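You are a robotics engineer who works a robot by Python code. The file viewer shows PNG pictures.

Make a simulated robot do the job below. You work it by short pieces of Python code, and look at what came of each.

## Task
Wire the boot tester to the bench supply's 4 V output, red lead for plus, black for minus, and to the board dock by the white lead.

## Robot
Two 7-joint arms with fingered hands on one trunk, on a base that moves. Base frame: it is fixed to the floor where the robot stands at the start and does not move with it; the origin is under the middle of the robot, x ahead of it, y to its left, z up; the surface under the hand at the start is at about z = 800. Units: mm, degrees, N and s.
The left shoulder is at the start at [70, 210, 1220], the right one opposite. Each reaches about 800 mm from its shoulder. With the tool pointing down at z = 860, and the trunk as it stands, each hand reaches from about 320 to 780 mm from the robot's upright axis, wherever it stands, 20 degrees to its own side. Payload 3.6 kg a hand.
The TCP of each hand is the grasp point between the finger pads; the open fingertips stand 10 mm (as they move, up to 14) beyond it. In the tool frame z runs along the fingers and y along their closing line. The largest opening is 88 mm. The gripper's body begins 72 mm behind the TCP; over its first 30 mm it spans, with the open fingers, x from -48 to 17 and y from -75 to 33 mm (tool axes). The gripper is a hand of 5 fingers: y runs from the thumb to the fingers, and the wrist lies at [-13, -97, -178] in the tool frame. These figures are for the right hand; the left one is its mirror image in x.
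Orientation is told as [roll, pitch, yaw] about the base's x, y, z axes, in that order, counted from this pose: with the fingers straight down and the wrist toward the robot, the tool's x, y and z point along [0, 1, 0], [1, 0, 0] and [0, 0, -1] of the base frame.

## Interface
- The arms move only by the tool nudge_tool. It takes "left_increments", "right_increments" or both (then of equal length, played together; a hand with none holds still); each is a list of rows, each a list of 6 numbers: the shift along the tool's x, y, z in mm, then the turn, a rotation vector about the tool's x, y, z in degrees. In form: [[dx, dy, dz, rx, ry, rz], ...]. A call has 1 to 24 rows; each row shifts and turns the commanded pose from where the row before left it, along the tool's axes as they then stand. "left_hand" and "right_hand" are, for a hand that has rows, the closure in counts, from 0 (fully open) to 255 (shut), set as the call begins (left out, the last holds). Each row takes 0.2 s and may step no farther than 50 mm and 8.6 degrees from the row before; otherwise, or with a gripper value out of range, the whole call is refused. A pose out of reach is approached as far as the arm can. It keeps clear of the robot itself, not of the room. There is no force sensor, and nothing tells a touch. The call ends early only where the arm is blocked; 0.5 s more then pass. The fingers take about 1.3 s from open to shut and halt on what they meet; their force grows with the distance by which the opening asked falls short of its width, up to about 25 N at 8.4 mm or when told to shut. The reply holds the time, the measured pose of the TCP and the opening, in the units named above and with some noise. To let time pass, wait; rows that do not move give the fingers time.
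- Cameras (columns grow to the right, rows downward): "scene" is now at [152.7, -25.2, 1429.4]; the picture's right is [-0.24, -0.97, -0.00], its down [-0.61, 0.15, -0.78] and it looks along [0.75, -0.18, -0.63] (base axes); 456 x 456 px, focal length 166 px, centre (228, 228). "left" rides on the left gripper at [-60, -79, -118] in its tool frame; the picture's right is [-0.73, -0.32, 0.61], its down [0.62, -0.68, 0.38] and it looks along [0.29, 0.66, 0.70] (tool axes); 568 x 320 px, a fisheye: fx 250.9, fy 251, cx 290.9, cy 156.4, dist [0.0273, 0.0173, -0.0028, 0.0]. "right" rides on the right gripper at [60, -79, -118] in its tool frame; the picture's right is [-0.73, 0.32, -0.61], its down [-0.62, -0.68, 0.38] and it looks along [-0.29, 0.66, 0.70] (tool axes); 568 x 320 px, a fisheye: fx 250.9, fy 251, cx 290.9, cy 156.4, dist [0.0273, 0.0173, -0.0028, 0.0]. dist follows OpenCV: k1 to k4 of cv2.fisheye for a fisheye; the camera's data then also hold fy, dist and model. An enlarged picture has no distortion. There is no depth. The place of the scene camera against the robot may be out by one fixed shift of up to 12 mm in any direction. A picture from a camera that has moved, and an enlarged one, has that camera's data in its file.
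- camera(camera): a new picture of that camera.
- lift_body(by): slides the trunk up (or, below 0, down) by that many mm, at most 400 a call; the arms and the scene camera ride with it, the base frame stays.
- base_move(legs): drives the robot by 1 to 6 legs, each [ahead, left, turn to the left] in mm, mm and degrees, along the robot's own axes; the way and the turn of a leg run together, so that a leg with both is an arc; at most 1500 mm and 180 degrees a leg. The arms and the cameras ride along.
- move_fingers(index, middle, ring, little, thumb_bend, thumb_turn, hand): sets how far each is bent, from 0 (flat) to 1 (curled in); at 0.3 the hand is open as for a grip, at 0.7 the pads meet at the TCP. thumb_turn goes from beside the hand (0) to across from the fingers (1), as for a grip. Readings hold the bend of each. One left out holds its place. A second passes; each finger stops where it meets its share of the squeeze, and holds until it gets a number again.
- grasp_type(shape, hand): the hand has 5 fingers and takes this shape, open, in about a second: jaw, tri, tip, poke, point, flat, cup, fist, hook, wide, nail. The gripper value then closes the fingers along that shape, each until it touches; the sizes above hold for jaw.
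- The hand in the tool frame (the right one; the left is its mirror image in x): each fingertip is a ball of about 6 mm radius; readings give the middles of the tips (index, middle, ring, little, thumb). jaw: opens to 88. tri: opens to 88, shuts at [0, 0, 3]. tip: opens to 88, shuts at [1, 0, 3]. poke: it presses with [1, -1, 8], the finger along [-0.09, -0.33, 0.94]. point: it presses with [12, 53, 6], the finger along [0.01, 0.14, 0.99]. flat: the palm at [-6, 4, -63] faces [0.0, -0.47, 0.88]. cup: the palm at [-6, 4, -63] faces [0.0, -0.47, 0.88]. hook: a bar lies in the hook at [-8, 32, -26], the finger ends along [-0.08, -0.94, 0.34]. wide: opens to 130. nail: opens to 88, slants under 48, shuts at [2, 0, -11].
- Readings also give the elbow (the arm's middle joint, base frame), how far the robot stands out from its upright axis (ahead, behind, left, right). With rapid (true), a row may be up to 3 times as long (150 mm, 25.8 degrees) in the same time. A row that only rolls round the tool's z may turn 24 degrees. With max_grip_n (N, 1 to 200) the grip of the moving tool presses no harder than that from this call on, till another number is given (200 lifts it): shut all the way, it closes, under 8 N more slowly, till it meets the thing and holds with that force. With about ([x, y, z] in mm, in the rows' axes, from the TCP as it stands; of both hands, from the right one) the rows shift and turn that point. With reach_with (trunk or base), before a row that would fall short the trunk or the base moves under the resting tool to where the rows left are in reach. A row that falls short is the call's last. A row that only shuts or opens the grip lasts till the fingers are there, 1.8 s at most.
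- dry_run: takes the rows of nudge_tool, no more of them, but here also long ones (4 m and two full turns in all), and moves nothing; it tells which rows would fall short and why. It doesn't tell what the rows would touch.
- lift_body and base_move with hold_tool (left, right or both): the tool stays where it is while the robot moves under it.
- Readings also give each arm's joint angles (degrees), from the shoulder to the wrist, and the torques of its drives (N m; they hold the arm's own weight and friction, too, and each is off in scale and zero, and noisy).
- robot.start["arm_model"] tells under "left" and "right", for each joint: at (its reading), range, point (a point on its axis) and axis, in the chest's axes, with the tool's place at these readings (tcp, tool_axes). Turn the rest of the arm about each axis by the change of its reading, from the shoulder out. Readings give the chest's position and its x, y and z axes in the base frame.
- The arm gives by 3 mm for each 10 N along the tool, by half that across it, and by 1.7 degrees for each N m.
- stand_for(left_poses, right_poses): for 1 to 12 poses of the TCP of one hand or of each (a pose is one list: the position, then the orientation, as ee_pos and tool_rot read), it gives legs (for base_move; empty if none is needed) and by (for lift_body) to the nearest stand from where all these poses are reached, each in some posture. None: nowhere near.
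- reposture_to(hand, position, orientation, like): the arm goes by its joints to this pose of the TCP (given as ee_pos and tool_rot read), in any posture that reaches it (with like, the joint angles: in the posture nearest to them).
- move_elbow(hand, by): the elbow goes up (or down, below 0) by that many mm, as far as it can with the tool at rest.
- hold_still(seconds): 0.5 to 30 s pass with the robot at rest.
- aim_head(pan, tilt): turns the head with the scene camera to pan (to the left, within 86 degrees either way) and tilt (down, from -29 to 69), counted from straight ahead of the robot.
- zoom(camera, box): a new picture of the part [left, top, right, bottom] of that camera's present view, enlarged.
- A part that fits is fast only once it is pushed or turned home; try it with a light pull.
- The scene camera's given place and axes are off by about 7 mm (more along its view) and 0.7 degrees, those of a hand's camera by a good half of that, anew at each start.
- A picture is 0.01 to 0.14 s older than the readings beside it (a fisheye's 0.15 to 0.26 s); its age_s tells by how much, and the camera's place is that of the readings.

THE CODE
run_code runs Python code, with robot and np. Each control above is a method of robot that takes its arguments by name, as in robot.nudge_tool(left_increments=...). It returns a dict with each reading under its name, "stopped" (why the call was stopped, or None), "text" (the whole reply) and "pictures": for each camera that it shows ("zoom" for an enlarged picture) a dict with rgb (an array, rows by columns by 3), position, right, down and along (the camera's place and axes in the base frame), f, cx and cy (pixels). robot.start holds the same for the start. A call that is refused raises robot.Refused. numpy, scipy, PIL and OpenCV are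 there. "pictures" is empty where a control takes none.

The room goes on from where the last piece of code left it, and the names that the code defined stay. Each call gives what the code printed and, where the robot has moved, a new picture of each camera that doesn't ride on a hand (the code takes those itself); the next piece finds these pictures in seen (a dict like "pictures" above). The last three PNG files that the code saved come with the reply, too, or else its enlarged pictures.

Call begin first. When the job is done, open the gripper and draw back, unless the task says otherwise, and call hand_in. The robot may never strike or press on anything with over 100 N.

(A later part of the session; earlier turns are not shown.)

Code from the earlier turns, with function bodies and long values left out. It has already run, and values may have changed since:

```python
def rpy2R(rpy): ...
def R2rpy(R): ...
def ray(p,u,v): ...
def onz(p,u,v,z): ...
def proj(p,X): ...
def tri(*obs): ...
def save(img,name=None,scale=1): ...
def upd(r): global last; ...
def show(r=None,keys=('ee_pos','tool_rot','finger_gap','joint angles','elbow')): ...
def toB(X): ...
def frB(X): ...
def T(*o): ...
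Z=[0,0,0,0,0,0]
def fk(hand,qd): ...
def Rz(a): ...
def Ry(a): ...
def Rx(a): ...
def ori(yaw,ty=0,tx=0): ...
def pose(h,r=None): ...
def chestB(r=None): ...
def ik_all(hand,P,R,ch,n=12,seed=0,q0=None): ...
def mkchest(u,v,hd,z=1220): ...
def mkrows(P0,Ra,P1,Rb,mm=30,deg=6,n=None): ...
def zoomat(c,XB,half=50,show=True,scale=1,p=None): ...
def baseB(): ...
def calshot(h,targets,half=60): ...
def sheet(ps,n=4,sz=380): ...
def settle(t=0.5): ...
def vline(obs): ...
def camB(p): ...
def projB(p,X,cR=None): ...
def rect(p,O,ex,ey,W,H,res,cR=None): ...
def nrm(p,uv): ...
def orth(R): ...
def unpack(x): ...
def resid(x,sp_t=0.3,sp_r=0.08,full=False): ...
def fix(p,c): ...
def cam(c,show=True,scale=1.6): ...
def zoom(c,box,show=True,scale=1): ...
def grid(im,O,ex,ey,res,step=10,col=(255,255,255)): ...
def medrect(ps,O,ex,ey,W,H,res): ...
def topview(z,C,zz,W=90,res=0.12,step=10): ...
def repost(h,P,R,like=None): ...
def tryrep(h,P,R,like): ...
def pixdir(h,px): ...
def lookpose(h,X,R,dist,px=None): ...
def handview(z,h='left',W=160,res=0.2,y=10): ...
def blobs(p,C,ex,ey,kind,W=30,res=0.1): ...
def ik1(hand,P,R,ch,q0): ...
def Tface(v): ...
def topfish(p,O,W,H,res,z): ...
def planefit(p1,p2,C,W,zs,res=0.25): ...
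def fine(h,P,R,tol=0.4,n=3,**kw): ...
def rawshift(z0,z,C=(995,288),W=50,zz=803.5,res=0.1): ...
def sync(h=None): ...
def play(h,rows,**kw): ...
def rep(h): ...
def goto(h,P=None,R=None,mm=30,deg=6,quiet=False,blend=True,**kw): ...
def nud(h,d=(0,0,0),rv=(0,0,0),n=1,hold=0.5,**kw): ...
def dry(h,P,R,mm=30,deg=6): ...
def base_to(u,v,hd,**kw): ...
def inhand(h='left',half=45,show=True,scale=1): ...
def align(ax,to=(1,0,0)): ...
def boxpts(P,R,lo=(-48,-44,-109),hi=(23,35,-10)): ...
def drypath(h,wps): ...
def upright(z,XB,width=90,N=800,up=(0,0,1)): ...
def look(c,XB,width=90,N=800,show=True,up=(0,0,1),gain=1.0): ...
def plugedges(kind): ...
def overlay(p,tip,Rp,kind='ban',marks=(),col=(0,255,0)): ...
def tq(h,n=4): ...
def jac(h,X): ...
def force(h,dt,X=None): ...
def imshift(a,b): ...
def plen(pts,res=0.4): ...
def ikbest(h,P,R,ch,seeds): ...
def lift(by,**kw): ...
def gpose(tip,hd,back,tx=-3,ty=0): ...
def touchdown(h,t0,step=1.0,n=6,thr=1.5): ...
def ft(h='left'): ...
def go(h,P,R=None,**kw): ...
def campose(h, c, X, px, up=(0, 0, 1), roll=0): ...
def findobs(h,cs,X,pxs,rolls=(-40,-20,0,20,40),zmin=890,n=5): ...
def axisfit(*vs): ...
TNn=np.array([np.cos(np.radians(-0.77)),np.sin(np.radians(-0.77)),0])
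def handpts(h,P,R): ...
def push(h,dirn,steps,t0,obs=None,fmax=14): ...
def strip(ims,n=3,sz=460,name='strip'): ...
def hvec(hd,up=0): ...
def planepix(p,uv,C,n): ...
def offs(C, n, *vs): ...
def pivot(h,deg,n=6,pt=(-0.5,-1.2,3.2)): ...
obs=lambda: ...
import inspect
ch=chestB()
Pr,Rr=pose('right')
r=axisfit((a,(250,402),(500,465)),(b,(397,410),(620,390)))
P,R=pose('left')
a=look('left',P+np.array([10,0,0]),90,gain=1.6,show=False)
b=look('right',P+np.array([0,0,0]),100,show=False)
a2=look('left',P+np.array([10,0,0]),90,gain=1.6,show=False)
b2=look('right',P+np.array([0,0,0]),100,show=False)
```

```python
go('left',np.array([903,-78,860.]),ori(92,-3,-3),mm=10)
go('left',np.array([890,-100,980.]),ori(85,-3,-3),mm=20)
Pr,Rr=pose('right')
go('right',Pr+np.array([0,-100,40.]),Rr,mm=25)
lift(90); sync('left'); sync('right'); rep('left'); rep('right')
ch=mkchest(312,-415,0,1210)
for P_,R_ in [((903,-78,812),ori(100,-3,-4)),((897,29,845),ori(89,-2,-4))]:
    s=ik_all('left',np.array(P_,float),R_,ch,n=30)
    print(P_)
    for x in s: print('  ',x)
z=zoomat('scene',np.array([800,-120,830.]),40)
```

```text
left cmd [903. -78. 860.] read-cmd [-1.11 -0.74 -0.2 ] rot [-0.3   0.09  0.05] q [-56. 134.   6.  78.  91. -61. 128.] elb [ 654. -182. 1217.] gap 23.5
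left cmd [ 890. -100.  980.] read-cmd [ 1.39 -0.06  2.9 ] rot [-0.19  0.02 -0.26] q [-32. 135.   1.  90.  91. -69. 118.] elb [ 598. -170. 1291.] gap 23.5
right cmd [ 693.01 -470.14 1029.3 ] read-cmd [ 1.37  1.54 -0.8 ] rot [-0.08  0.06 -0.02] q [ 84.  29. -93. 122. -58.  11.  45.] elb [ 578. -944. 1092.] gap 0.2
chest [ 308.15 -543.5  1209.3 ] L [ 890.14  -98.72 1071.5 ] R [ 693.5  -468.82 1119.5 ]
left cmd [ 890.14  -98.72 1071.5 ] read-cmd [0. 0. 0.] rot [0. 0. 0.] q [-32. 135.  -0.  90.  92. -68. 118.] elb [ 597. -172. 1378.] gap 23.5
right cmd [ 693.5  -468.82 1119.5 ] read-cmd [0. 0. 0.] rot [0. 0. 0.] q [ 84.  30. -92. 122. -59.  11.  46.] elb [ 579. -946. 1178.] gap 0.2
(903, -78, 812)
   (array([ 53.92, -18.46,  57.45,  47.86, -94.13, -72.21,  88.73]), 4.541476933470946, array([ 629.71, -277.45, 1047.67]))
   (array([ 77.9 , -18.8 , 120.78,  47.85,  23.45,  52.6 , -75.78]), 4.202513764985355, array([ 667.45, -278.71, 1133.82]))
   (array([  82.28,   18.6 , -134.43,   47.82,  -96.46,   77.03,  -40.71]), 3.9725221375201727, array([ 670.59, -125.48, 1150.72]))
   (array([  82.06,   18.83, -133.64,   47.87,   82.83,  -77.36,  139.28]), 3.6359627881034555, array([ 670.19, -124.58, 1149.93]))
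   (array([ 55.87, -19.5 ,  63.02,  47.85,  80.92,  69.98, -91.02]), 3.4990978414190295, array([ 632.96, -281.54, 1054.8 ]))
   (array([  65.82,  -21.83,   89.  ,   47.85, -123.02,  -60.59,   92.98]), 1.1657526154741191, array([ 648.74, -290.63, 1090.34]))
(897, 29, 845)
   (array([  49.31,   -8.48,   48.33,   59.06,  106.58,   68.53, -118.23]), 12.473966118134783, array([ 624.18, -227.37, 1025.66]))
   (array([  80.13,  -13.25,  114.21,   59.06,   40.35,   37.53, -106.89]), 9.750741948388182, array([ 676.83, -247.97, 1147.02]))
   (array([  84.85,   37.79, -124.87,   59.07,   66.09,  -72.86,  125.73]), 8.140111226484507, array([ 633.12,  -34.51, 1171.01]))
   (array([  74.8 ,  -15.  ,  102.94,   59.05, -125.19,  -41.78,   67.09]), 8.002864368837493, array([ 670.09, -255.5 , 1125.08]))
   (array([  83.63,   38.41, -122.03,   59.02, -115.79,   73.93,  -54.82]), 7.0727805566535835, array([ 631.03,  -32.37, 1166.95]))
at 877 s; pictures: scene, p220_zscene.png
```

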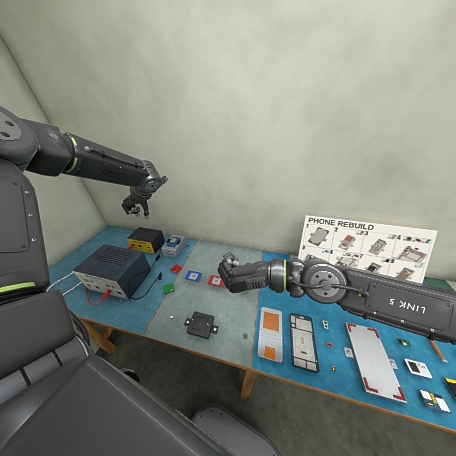

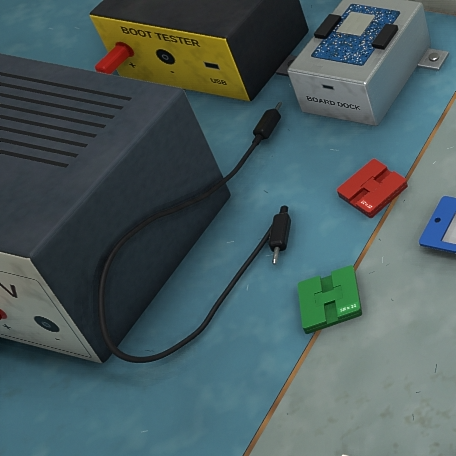

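```python
import itertools,time
Xs=np.array([925,29,842.])
obsL=campose('right',np.array([898,-360,945.]),Xs,(200,130),roll=-110)
obsH=campose('right',np.array([880,-370,1130.]),Xs,(200,130),roll=-90)
print(obsL[0],obsH[0])
qr0=np.array([64,-8,-90,72,-68,9,36.])
seeds={'N':np.array([84,38,-124,59,66,-73,126.]),'F':np.array([-37,122,-11,74,88,-60,114.])}
res=[]
t=time.time()
for hd,v,z_ in itertools.product((-12,0,12),(-560,-490,-420),(1080,1150,1220)):
    ch=mkchest(312,v,hd,z_)
    rr=[ik1('right',o[0],o[1],ch,qr0) for o in (obsL,obsH)]
    mr=min([r[2] if r[1]<0.5 else -r[1] for r in rr])
    for k,s in seeds.items():
        ll=[ik1('left',np.array(P_,float),R_,ch,s) for P_,R_ in [((903,-78,812),ori(100,-3,-4)),((897,29,845),ori(89,-2,-4))]]
        ml=min([r[2] if r[1]<0.5 else -r[1] for r in ll])
        res.append((round(min(ml,mr),1),hd,v,z_,k,round(ml,1),round(mr,1),np.round(ll[0][0]),np.round(ll[1][0])))
res.sort(key=lambda x:-x[0])
for x in res[:14]: print(x)
print(time.time()-t)
```

```text
[ 892.05 -208.42  972.46] [ 903.77 -220.03 1103.36]
(6.3, 0, -490, 1220, 'N', 6.3, 6.9, array([  78.,   27., -126.,   44.,   74.,  -75.,  132.]), array([  77.,   43., -112.,   48.,   59.,  -68.,  114.]))
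(4.1, 0, -420, 1220, 'N', 4.1, 24.3, array([  81.,   20., -133.,   48.,   81.,  -77.,  140.]), array([  83.,   39., -124.,   59.,   65.,  -72.,  126.]))
(3.7, 0, -490, 1150, 'N', 3.7, 8.3, array([  92.,   30., -136.,   58.,   81.,  -77.,  135.]), array([  91.,   47., -123.,   59.,   66.,  -73.,  114.]))
(2.5, 0, -420, 1150, 'N', 2.5, 24.6, array([  95.,   22., -141.,   61.,   89.,  -78.,  142.]), array([  97.,   41., -133.,   68.,   71.,  -75.,  126.]))
(2.1, 12, -490, 1150, 'N', 2.1, 31.6, array([  82.,    8., -128.,   30.,   81.,  -79.,  120.]), array([  84.,   23., -117.,   36.,   68.,  -71.,  103.]))
(2.0, 12, -560, 1080, 'N', 2.0, 9.6, array([  90.,   15., -129.,   32.,   83.,  -79.,  111.]), array([ 84.,  19., -98.,  12.,  58., -70.,  80.]))
(1.5, 0, -490, 1080, 'N', 1.5, 2.3, array([ 105.,   31., -143.,   66.,   88.,  -79.,  133.]), array([ 105.,   48., -132.,   65.,   71.,  -76.,  112.]))
(0.5, 12, -490, 1080, 'N', 0.5, 29.2, array([  96.,   10., -138.,   43.,   91.,  -81.,  122.]), array([  96.,   25., -127.,   45.,   76.,  -75.,  104.]))
(0.2, 0, -420, 1080, 'N', 0.2, 22.0, array([ 107.,   22., -147.,   68.,   95.,  -80.,  140.]), array([ 110.,   41., -140.,   73.,   78.,  -78.,  123.]))
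(0.0, 12, -420, 1080, 'N', 0.0, 32.2, array([  99.,    2., -145.,   47.,  101.,  -81.,  129.]), array([ 102.,   20., -135.,   56.,   83.,  -76.,  115.]))
(0.0, 12, -420, 1150, 'N', 0.0, 35.9, array([  85.,    1., -136.,   35.,   89.,  -81.,  128.]), array([  91.,   20., -128.,   49.,   75.,  -74.,  116.]))
(np.float64(-0.6), -12, -420, 1150, 'N', 1.8, np.float64(-0.6), array([ 100.,   42., -143.,   77.,   82.,  -79.,  149.]), array([ 102.,   63., -134.,   81.,   63.,  -79.,  129.]))
(np.float64(-5.3), -12, -420, 1220, 'N', 4.5, np.float64(-5.3), array([  85.,   40., -134.,   66.,   77.,  -76.,  149.]), array([  84.,   60., -122.,   73.,   59.,  -74.,  131.]))
(np.float64(-7.0), 12, -420, 1220, 'N', np.float64(-7.0), 38.9, array([  68.,   -5., -104.,   11.,   56.,  -78.,  119.]), array([  77.,   16., -116.,   34.,   64.,  -72.,  113.]))
33.41017389297485
at 877 s; pictures: none, as the robot has not moved
```

```python
base_to(150,-470,0)
sync('left'); sync('right'); rep('left'); rep('right')
Pr,Rr=pose('right')
go('right',np.array([560,-560,1100.]),Rr,mm=30)
ch=chestB()
Pt=np.array([640,20,1100.]); Rt=ori(70,0,0)
r=ik1('left',Pt,Rt,ch,np.array([100,50,-120,90,70,-70,110.])); print(r)
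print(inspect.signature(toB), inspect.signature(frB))
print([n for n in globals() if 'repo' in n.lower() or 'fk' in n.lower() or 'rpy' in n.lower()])
```

```text
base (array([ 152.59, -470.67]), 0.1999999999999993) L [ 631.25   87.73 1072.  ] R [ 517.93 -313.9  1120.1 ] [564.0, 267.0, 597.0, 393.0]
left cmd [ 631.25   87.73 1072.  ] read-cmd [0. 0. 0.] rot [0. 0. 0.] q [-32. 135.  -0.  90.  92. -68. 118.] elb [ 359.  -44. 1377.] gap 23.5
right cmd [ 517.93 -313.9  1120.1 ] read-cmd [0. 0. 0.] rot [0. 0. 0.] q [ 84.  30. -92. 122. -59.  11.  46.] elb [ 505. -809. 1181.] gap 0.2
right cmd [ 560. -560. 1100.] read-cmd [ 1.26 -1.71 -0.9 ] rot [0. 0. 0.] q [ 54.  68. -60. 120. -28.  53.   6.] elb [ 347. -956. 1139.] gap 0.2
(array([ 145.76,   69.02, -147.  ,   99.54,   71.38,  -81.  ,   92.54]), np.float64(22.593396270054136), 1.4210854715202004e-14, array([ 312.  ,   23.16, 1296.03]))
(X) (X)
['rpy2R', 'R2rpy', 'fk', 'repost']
at 883 s; pictures: scene
```

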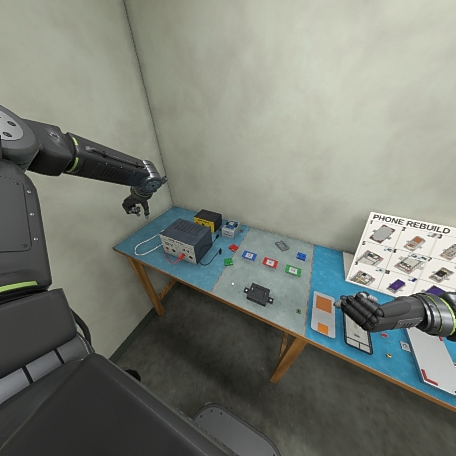

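```python
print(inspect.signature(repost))
ch=chestB()
for Pt,Rt in [((700,0,1030),ori(60,-10,-15)),((720,-20,1020),ori(70,-10,-20)),((700,30,1040),ori(45,0,-25))]:
    r=ik1('left',np.array(Pt,float),Rt,ch,np.array([100,50,-120,90,70,-70,110.])); print(Pt,np.round(r[0]),r[1:])
```

```text
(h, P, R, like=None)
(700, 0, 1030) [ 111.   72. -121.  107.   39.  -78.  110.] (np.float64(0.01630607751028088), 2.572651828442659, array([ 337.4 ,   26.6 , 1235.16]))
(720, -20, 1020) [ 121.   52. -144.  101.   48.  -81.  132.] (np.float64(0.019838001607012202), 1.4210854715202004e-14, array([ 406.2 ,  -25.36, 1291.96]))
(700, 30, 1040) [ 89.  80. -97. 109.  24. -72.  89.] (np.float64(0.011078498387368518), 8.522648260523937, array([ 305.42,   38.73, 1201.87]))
at 883 s; pictures: none, as the robot has not moved
```

```python
lift(120); sync('left'); sync('right')
ch=chestB()
Pt,Rt=np.array([690,0,1080.]),ori(60,-5,-10)
r=ik1('left',Pt,Rt,ch,np.array([100,50,-120,90,70,-70,110.])); print(np.round(r[0]),r[1:])
try:
    repost('left',Pt,Rt,like=[float(x) for x in r[0]])
except Exception as e: print(e)
rep('left'); rep('right')
```

```text
chest [ 158.07 -470.75 1329.7 ] L [ 632.79   87.34 1191.5 ] R [ 560.95 -562.9  1219.7 ]
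[  98.   71. -116.  103.   39.  -75.  109.] (np.float64(0.012166955219341975), 6.09290144609956, array([ 349.65,   22.11, 1333.69]))
left [ 690.15   -0.11 1080.4 ] [91.1, 71.1, -108.7, 101.8, 37.4, -75.5, 107.3] [ 348.12   21.48 1326.3 ] [560.0, 267.0, 560.0, 558.0]
left cmd [ 632.79   87.34 1191.5 ] read-cmd [  57.36  -87.45 -111.1 ] rot [  6.67  -3.55 -36.8 ] q [  91.   71. -109.  102.   37.  -76.  107.] elb [ 348.   21. 1326.] gap 23.5
right cmd [ 560.95 -562.9  1219.7 ] read-cmd [-0.44  1.76 -1.6 ] rot [0. 0. 0.] q [ 55.  69. -62. 120. -28.  53.   5.] elb [ 345. -956. 1269.] gap 0.2
at 890 s; pictures: scene
```

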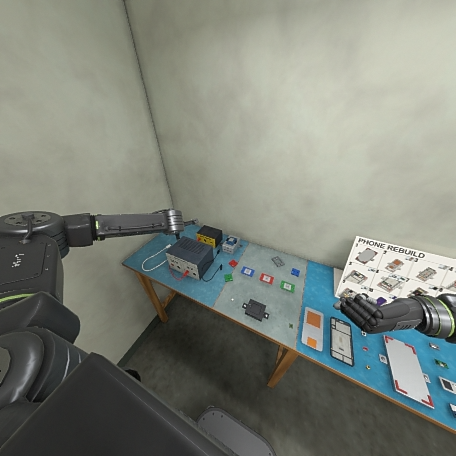

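```python
sync('left'); sync('right')
base_to(310,-462,0); sync('left'); sync('right')
go('left',np.array([880,-90,1050.]),ori(75,-5,-8),mm=25)
lift(-105); sync('left'); sync('right'); rep('left'); rep('right')
go('left',np.array([900,-75,860.]),ori(92,-3,-4),mm=15)
Xs=np.array([905,-70,815.])
Pc,Rc=campose('right',np.array([890,-440,945.]),Xs,(200,130),roll=-110)
go('right',Pc,Rc,mm=25)
settle(0.8)
a=look('left',np.array([910,-78,809.]),90,gain=1.5); b=look('right',np.array([910,-78,809.]),100,gain=1.3)
```

```text
base (array([ 310.66, -460.25]), 0.3000000000000007) L [ 846.08   11.43 1081.1 ] R [ 717.95 -551.07 1218.  ] [560.0, 267.0, 560.0, 558.0]
left cmd [ 880.  -90. 1050.] read-cmd [0.84 1.04 0.  ] rot [ 0.16  0.11 -0.08] q [ 101.   44. -130.   91.   57.  -81.  134.] elb [ 616.  -55. 1365.] gap 23.5
chest [ 315.22 -461.32 1234.8 ] L [879.91 -89.62 945.  ] R [ 718.65 -552.08 1114.  ]
left cmd [879.91 -89.62 945.  ] read-cmd [0. 0. 0.] rot [0. 0. 0.] q [ 101.   43. -130.   91.   57.  -81.  135.] elb [ 618.  -57. 1259.] gap 23.5
right cmd [ 718.65 -552.08 1114.  ] read-cmd [0. 0. 0.] rot [0. 0. 0.] q [ 53.  68. -61. 119. -28.  53.   4.] elb [ 504. -948. 1161.] gap 0.2
left cmd [900. -75. 860.] read-cmd [ 0.83  1.1  -1.  ] rot [-0.19 -0.2   0.08] q [  84.   32. -124.   61.   67.  -78.  135.] elb [ 650. -108. 1191.] gap 23.5
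right cmd [ 879.76 -286.96  960.42] read-cmd [-1.1   0.21 -0.32] rot [-0.04 -0.05  0.03] q [ 57.   8. -74.  61. -52.  41.  -5.] elb [ 647. -686. 1076.] gap 0.2
at 902 s; pictures: scene, p221_uleft.png, p222_uright.png
```

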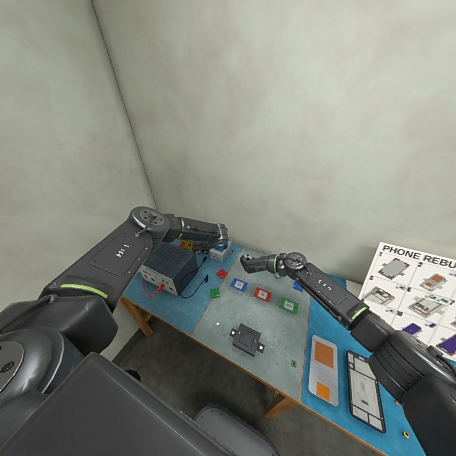

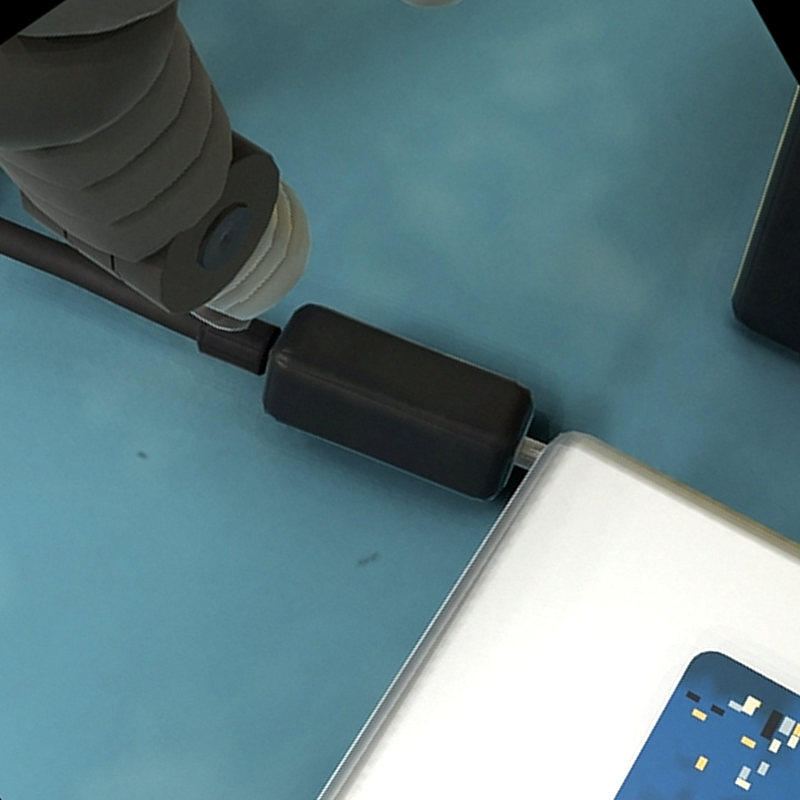

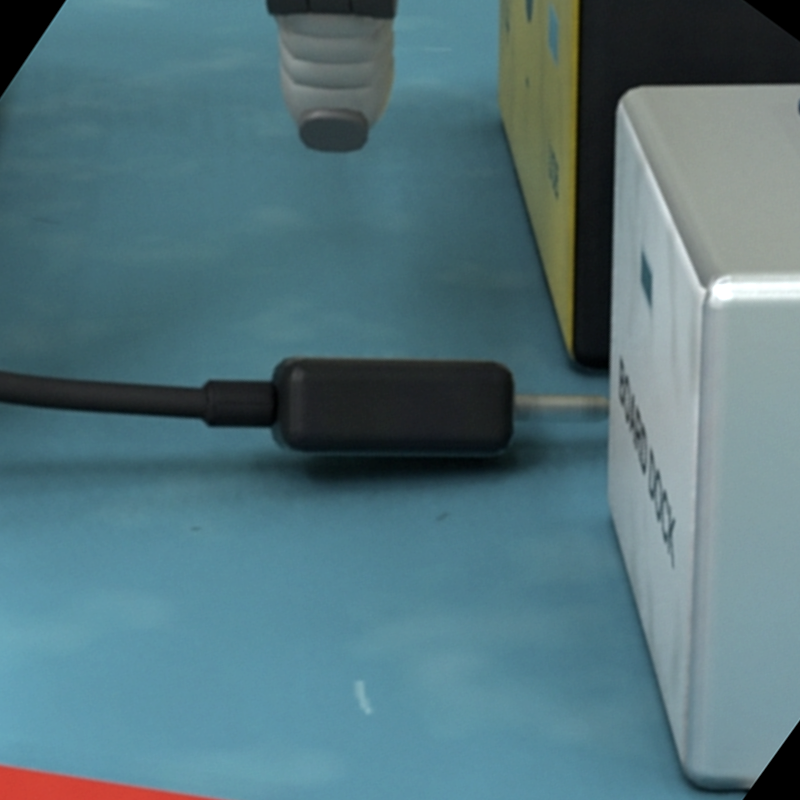

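```python
r=axisfit((a,(517,449),(275,353)),(b,(514,407),(276,403)))
print(r)
print(T((a,275,353),(b,276,403)))
```

```text
tip [924.23 -75.89 807.11] [0.3, 0.3] heading 9.1 pitch up -5.4
(array([924.23, -75.89, 807.11]), array([ 0.98,  0.16, -0.09]))
(array([894.63, -80.26, 809.65]), [0.2, 0.2])
at 902 s; pictures: none, as the robot has not moved
```

```python
tip=np.array([938.0,-73.7,807.])
Pg,Rg=gpose(tip,8.8,36.5,-4,-1)
print(Pg)
go('left',np.array([Pg[0],Pg[1],830.]),Rg,mm=10)
go('left',np.array([Pg[0],Pg[1],816.]),Rg,mm=5)
settle(0.5)
t0=tq('left')
touchdown('left',t0,1.0,5)
P,R=pose('left'); rep('left')
a=look('left',P+np.array([8,0,0]),90,gain=1.6); b=look('right',P+np.array([0,0,0]),100,gain=1.3)
```

```text
[901.93 -79.28]
left cmd [901.93 -79.28 830.  ] read-cmd [0.94 0.49 0.3 ] rot [ 0.05 -0.29  0.21] q [  77.   25. -121.   46.   71.  -79.  132.] elb [ 657. -139. 1158.] gap 23.5
left cmd [901.93 -79.28 816.  ] read-cmd [ 1.3  -0.77 -0.2 ] rot [ 0.03 -0.19  0.22] q [  75.   24. -120.   42.   71.  -78.  131.] elb [ 658. -149. 1145.] gap 23.5
cmd z 815.0 read 814.9 F [-0.01 -0.25  0.19] [[-0.7, 17.1, 3.2], [6.0, -3.2, -39.2], [-0.3, -18.6, 2.4]]
cmd z 814.0 read 813.2 F [-0.09 -0.19  0.38] [[-0.7, 17.1, 3.2], [6.0, -3.2, -39.2], [-0.3, -18.6, 2.4]]
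cmd z 813.0 read 812.1 F [ 0.04 -0.26  0.47] [[-0.7, 17.1, 3.2], [6.0, -3.2, -39.2], [-0.3, -18.6, 2.4]]
cmd z 812.0 read 812.1 F [-0.14  0.03 -0.48] [[-0.7, 17.1, 3.2], [6.0, -3.2, -39.2], [0.2, -19.2, 2.2]]
cmd z 811.0 read 811.6 F [ 0.56  0.1  -2.98] [[-0.7, 17.1, 3.2], [6.0, -3.2, -39.2], [-0.3, -18.8, 1.8]]
left cmd [901.93 -79.28 811.  ] read-cmd [ 0.17 -0.02  0.6 ] rot [-0.07 -0.21  0.22] q [  74.   23. -120.   41.   71.  -77.  131.] elb [ 659. -151. 1139.] gap 24.6
at 916 s; pictures: scene, p223_uleft.png, p224_uright.png
```

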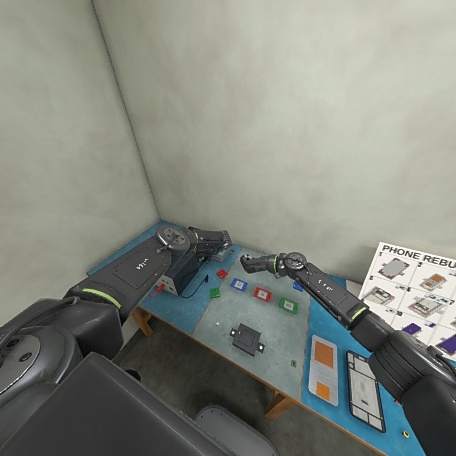

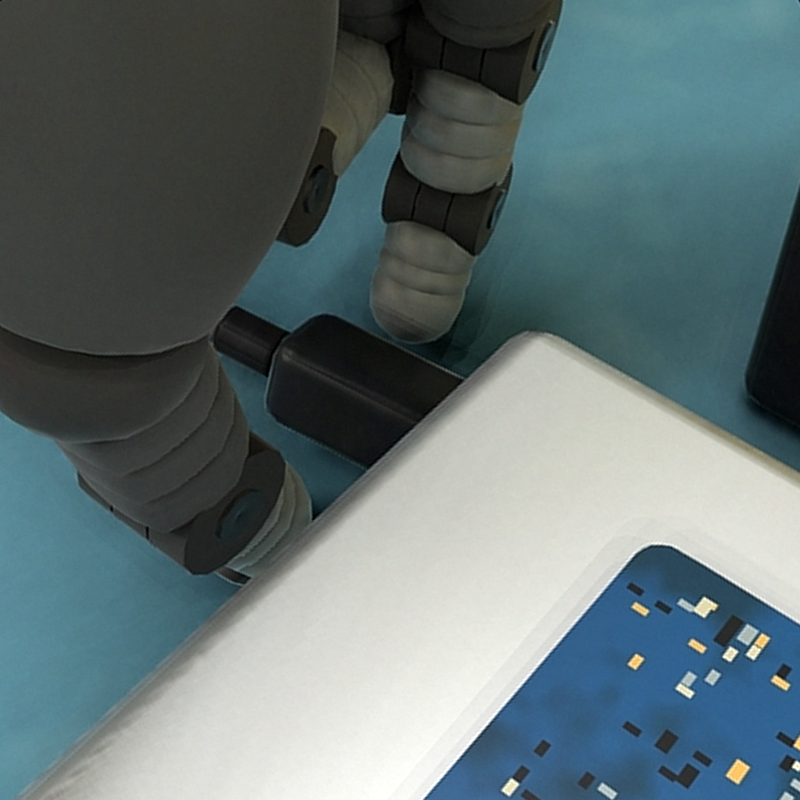

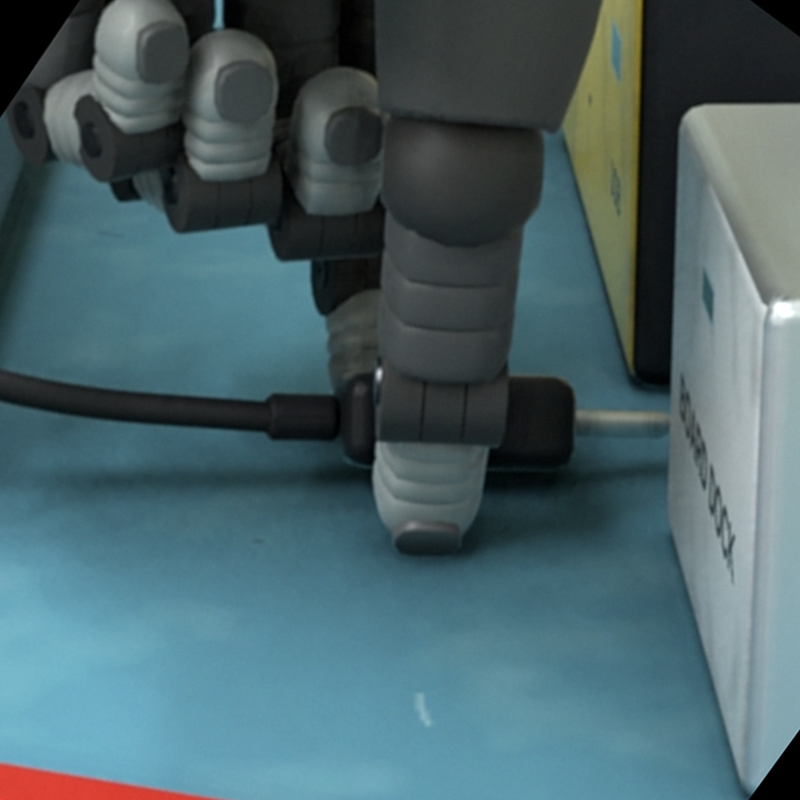

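```python
nud('left',(0,0,1.2))
play('left',[Z]*4,left_hand=255,max_grip_n=18)
settle(0.6)
print(ft())
P,R=pose('left')
go('left',np.array([896,-78,825.]),Rg,mm=5)
go('left',np.array([892,-66,845.]),ori(90,-1,-4),mm=6)
settle(0.6); print(ft())
P,R=pose('left')
a=look('left',P+np.array([18,0,0]),90,gain=1.6); b=look('right',P+np.array([12,0,0]),100,gain=1.3)
```

```text
([[-1.0, 8.9, 3.5], [7.3, -2.0, -49.0], [-0.5, -10.2, 2.5]], 8.9)
left cmd [896. -78. 825.] read-cmd [ 0.12 -0.44 -0.4 ] rot [ 0.03 -0.19  0.22] q [  79.   26. -124.   49.   73.  -78.  134.] elb [ 657. -136. 1160.] gap 8.9
left cmd [892. -66. 845.] read-cmd [-0.14 -0.47  0.6 ] rot [-0.1  -0.3   0.31] q [  84.   33. -126.   62.   68.  -76.  133.] elb [ 646. -103. 1187.] gap 8.9
([[-2.2, 7.7, 2.6], [7.3, -2.0, -49.0], [-2.7, -10.1, 1.3]], 8.9)
at 923 s; pictures: scene, p225_uleft.png, p226_uright.png
```

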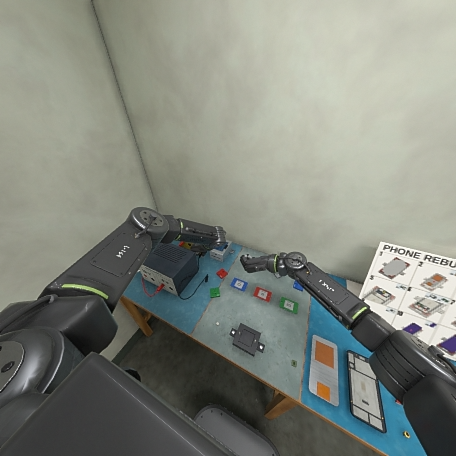

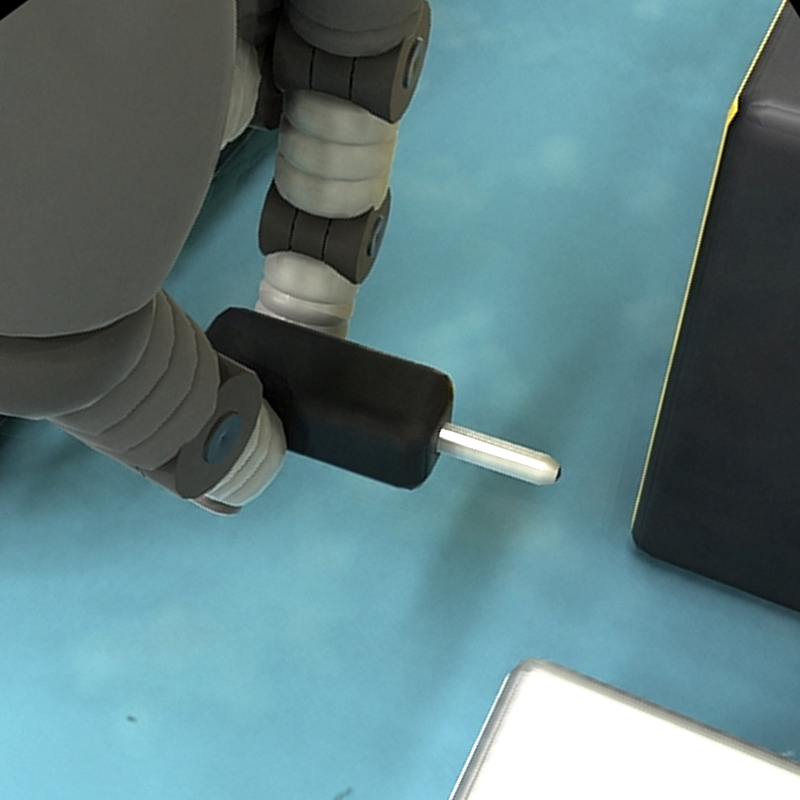

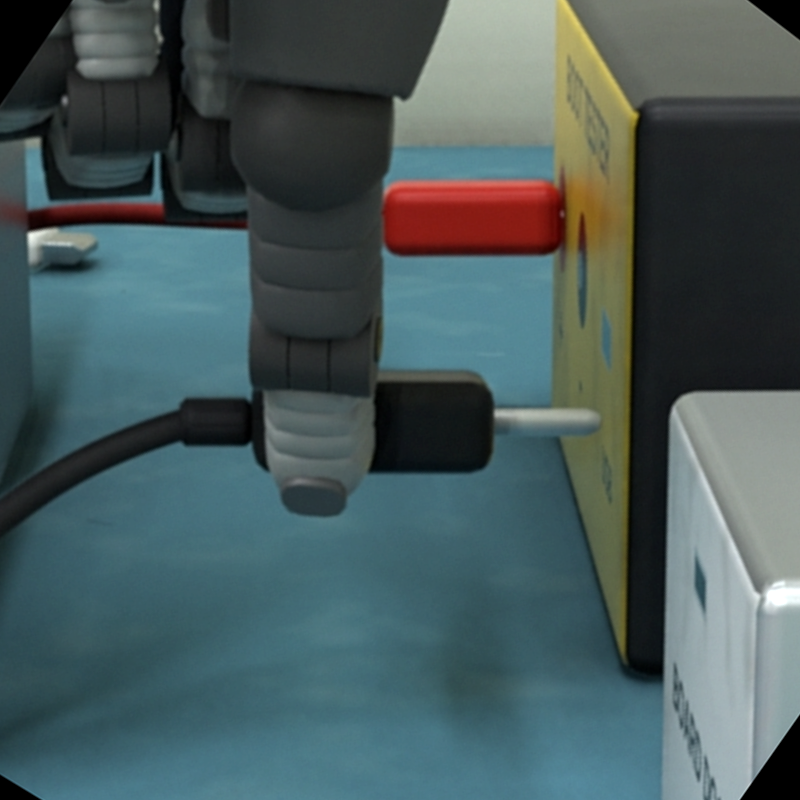

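```python
r=axisfit((a,(560,473),(441,438)),(b,(601,421),(494,421)))
P,R=pose('left'); print(R.T@(r[0]-P), R.T@r[1])
Xs=np.array([925,29,842.])
obsL=campose('right',np.array([898,-360,945.]),Xs,(200,130),roll=-110)
go('left',np.array([893,-20,845.]),ori(90,-1,-4),mm=8)
go('left',np.array([893.5,29,845.]),ori(90,-1,-4),mm=8)
go('right',obsL[0],obsL[1],mm=20)
settle(0.7); print(ft())
P,R=pose('left')
a=look('left',P+np.array([22,0,-3]),80,gain=1.6); b=look('right',P+np.array([15,0,-3]),110,gain=1.3)
z=zoomat('scene',np.array([780,-120,830.]),45)
```

```text
tip [929.27 -66.33 842.29] [0.1, 0.1] heading 5.4 pitch up -2.0
[-37.24  -0.42   3.84] [-0.99  0.08  0.06]
left cmd [893. -20. 845.] read-cmd [ 0.73 -0.08  0.5 ] rot [-0.1  -0.2   0.32] q [  83.   36. -125.   58.   67.  -72.  127.] elb [ 637.  -88. 1178.] gap 8.9
left cmd [893.5  29.  845. ] read-cmd [-0.28  0.26 -0.3 ] rot [-0.3   0.   -0.07] q [  80.   38. -125.   50.   68.  -67.  120.] elb [ 630.  -79. 1176.] gap 8.9
right cmd [ 892.05 -208.42  972.46] read-cmd [ 0.11  1.24 -0.26] rot [-0.28  0.06 -0.03] q [ 60.  -9. -74.  39. -41.  41. -17.] elb [ 643. -595. 1097.] gap 0.2
([[-2.2, 7.7, 2.6], [7.3, -2.0, -49.0], [-1.6, -10.1, 2.1]], 8.9)
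at 928 s; pictures: scene, p227_uleft.png, p228_uright.png, p229_zscene.png
```

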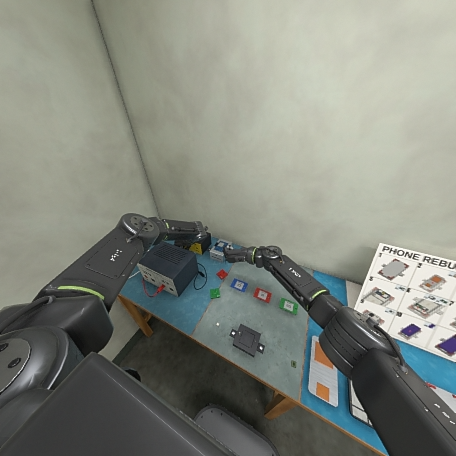

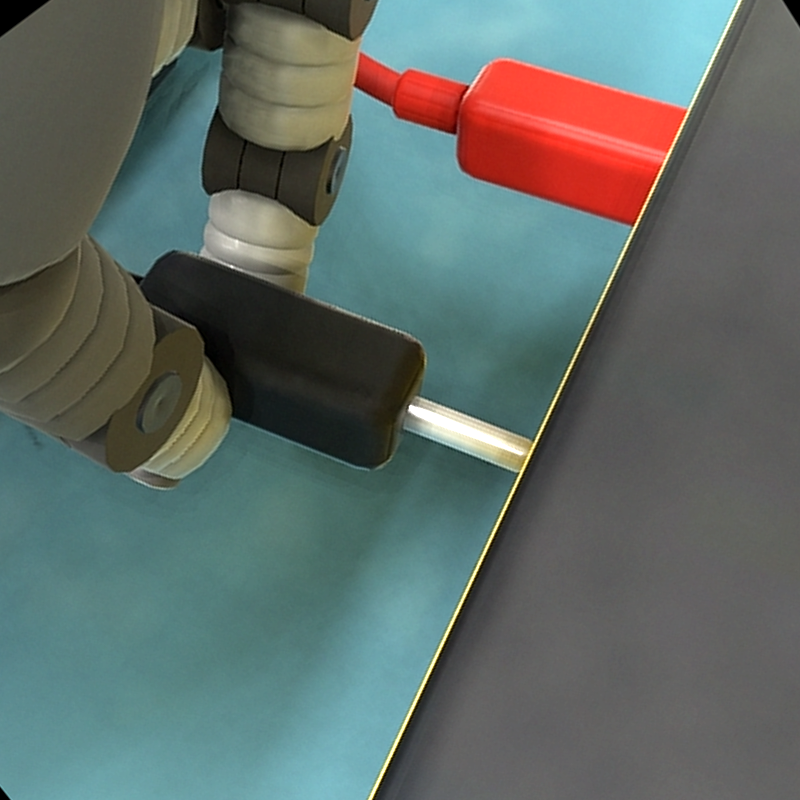

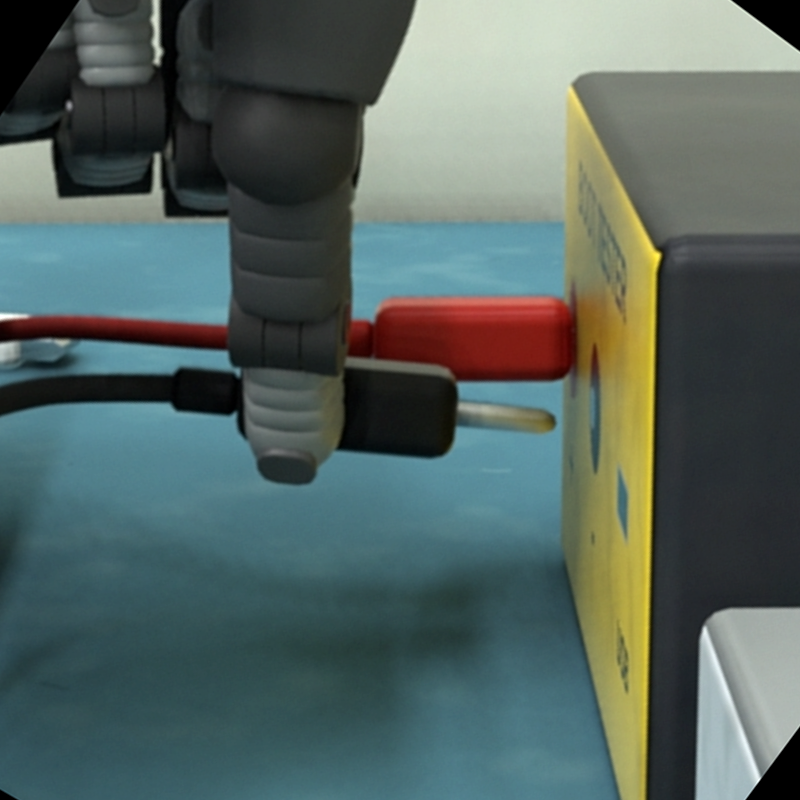

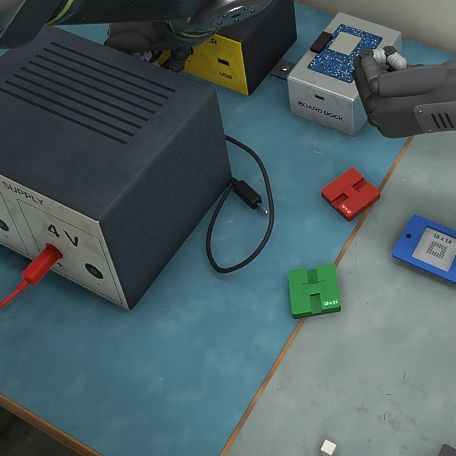

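```python
r=axisfit((a,(408,412),(527,455)),(b,(458,411),(557,422)))
ax=-r[1]; tipP=r[0]+14*ax
print('tip',tipP,'axis',ax, np.degrees(np.arctan2(ax[1],ax[0])), np.degrees(np.arcsin(ax[2])))
r2=axisfit((b,(557,422),(175,388)),(a,(527,455),(408,412))); print(r2[1])
P,R=pose('left'); print(R.T@(tipP-P), R.T@ax)
print(align(ax,hvec(-0.77,0)))
```

```text
tip [916.26  29.55 840.3 ] [0.1, 0.1] heading -176.7 pitch up 7.8
tip [930.11  30.35 838.41] axis [ 0.99  0.06 -0.14] 3.3128222336086064 -7.775604468953478
tip [929.41  29.98 838.7 ] [0.7, 0.7] heading 2.2 pitch up -6.2
[ 0.99  0.04 -0.11]
[-36.64   0.38   7.24] [-0.99  0.05  0.16]
[[ 0.99  0.07 -0.14]
 [-0.07  1.    0.01]
 [ 0.14  0.    0.99]]
at 928 s; pictures: none, as the robot has not moved
```

```python
P,R=pose('left')
tip_t=R.T@(np.array([929.8,30.2,838.6])-P)
R2=ori(86.5,3,-4)
SM=np.array([935.5,29.4,842.])
P2=SM+np.array([-4.0,0,0])-R2@tip_t
print(P2)
go('left',P2,R2,mm=2,deg=1.5)
settle(0.7)
obsH=campose('right',np.array([880,-370,1130.]),Xs,(200,130),roll=-90)
b=look('right',SM+np.array([-8,0,0]),50,gain=1.3)
go('right',obsH[0],obsH[1],mm=25)
settle(0.7)
c=look('right',SM+np.array([-8,0,0]),50,gain=1.3)
```

```text
[895.6   30.86 850.89]
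left cmd [895.6   30.86 850.89] read-cmd [ 1.75 -0.37  0.31] rot [0.02 0.19 0.22] q [  80.   36. -124.   46.   69.  -68.  112.] elb [ 635.  -88. 1174.] gap 8.9
right cmd [ 903.77 -220.03 1103.36] read-cmd [0.61 1.3  0.44] rot [ 0.29 -0.01 -0.28] q [ 94.  -5. -99.  54. -41.  37.  46.] elb [ 687. -616. 1252.] gap 0.2
at 933 s; pictures: scene, p230_uright.png, p231_uright.png
```

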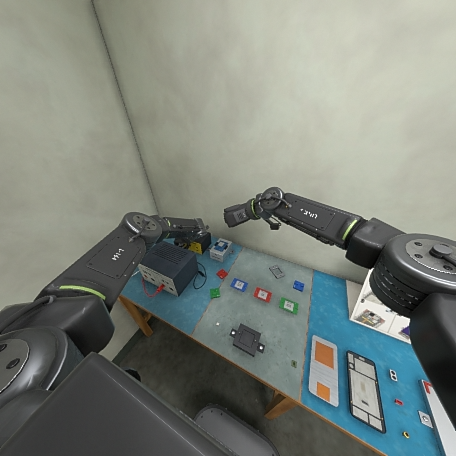

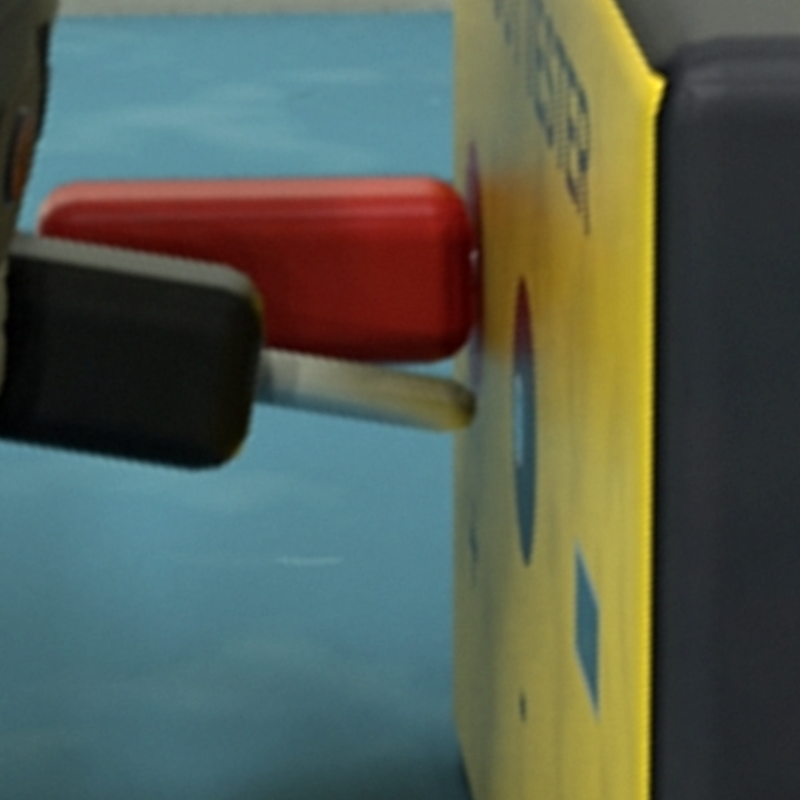

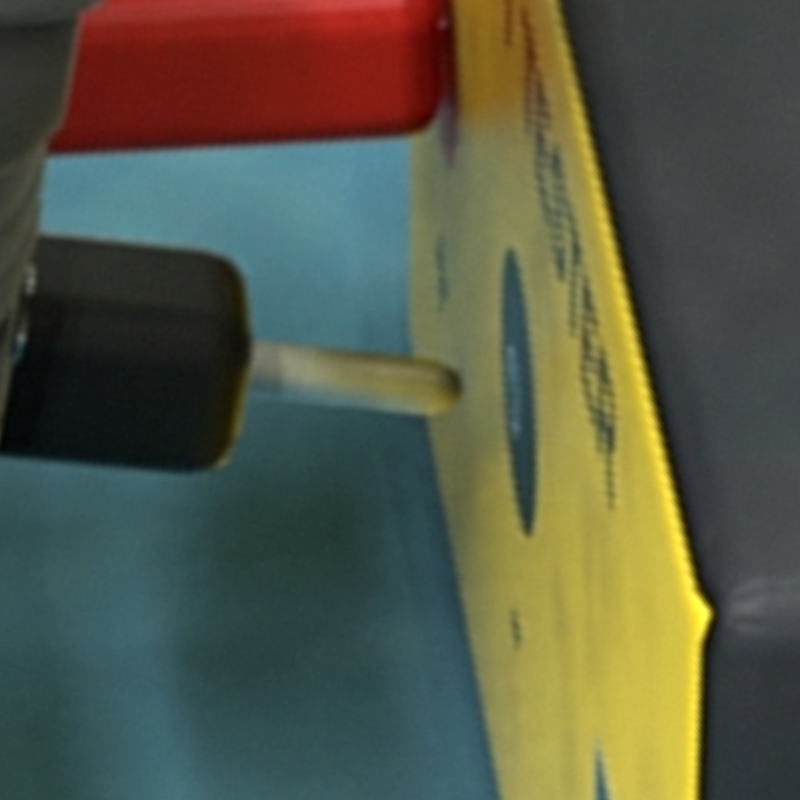

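```python
print(offs(SM,TNn,(b,(477,407),(523,420)),(c,(463,388),(519,392))))
print(axisfit((b,(477,407),(262,374)),(c,(463,388),(252,366))))
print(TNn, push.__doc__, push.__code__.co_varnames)
print(ft())
```

```text
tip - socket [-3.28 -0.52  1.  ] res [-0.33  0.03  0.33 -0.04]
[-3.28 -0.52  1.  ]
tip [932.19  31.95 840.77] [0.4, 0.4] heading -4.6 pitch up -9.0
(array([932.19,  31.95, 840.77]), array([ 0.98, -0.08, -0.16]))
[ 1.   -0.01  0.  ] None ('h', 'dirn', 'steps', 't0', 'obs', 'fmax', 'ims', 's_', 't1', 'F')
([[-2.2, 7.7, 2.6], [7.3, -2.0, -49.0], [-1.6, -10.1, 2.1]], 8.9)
at 933 s; pictures: none, as the robot has not moved
```

```python
nud('left',(0,0.6,-0.7))
t0=tq('left')
ob=lambda: look('right',SM+np.array([-12,0,0]),70,gain=1.3,show=False)
d=np.array([1,-0.013,-0.15]); d/=np.linalg.norm(d)
ims=push('left',d,[2,1.5,1.5,1.5],t0,ob,fmax=8)
strip(ims,n=2,sz=480)
```

```text
cmd [897.58  31.43 849.89] read-cmd [ 0.7  -0.28  0.21] F [-0.3  -0.25  0.48] ([[-2.2, 7.7, 2.6], [7.3, -2.0, -49.0], [-1.6, -10.1, 2.1]], 8.9)
cmd [899.06  31.41 849.67] read-cmd [ 0.04 -1.33  0.83] F [-0.19 -0.22  0.26] ([[-2.2, 7.7, 2.6], [7.3, -2.0, -49.0], [-1.6, -10.1, 2.1]], 8.9)
cmd [900.54  31.39 849.45] read-cmd [ 1.23 -0.74  0.45] F [ 0.16 -0.13  0.16] ([[-2.2, 7.7, 2.6], [7.3, -2.0, -49.0], [-1.6, -10.1, 2.1]], 8.9)
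cmd [902.03  31.37 849.22] read-cmd [ 0.37  0.47 -0.52] F [ 1.61 -0.37 -0.56] ([[-2.2, 7.7, 2.6], [7.3, -2.0, -49.0], [-1.6, -10.1, 2.1]], 8.9)
at 942 s; pictures: scene, p232_strip.png
```

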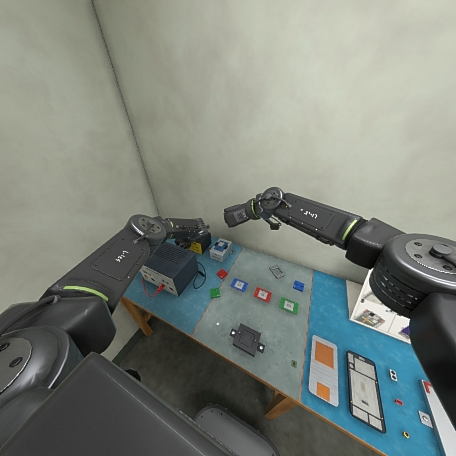

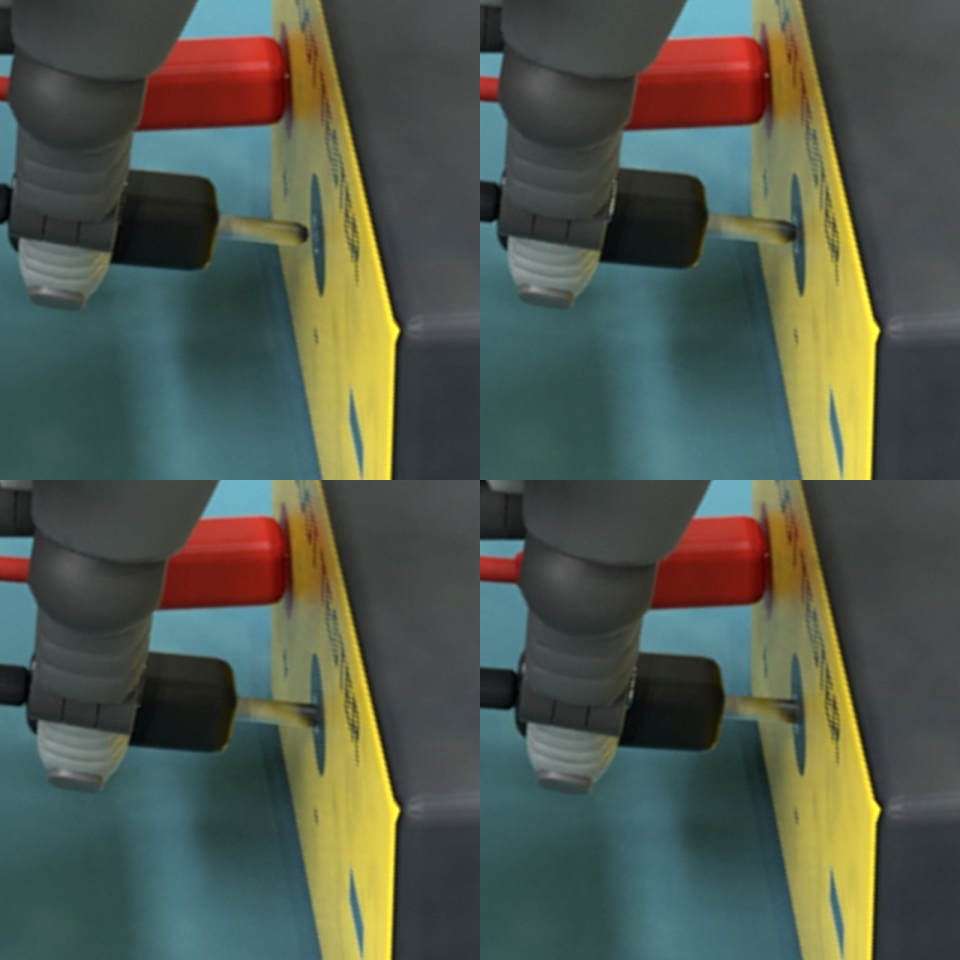

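```python
go('right',obsL[0],obsL[1],mm=25)
ob=lambda: look('right',SM+np.array([-15,0,12]),100,gain=1.3,show=False)
d=np.array([1,-0.013,-0.8]); d/=np.linalg.norm(d)
ims=push('left',d,[2,2,2],t0,ob,fmax=8)
d=np.array([1,-0.013,-0.15]); d/=np.linalg.norm(d)
ims+=push('left',d,[2,2,1.5],t0,ob,fmax=8)
strip(ims,n=3,sz=420)
```

```text
right cmd [ 892.05 -208.42  972.46] read-cmd [-1.31  0.18  0.84] rot [-0.12 -0.06  0.14] q [ 60.  -8. -76.  40. -39.  40. -18.] elb [ 645. -600. 1094.] gap 0.2
cmd [903.59  31.35 847.97] read-cmd [0.35 0.64 0.53] F [ 2.52 -0.29 -0.26] ([[-2.2, 7.7, 2.6], [7.3, -2.0, -49.0], [-1.6, -10.1, 2.1]], 8.9)
cmd [905.15  31.33 846.73] read-cmd [-0.88  0.36 -0.13] F [ 4.12 -0.16 -0.11] ([[-2.1, 8.7, 2.6], [7.3, -2.0, -49.0], [-1.4, -9.7, 0.9]], 9.2)
cmd [906.71  31.31 845.48] read-cmd [-1.01 -0.05  0.32] F [ 5.84 -0.03 -0.71] ([[-2.1, 8.7, 2.6], [7.3, -2.0, -49.0], [0.2, -9.8, 1.1]], 9.1)
cmd [908.69  31.29 845.18] read-cmd [-0.79 -0.16  0.22] F [ 6.14  0.46 -0.45] ([[-2.1, 8.7, 2.6], [7.3, -2.0, -49.0], [-1.3, -10.1, 0.6]], 9.1)
cmd [910.67  31.26 844.88] read-cmd [-0.69  0.   -0.78] F [9.55 0.65 0.22] ([[-1.8, 7.1, 3.4], [7.3, -2.0, -49.0], [0.3, -9.6, 1.7]], 9.1)
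at 952 s; pictures: scene, p233_strip.png
```

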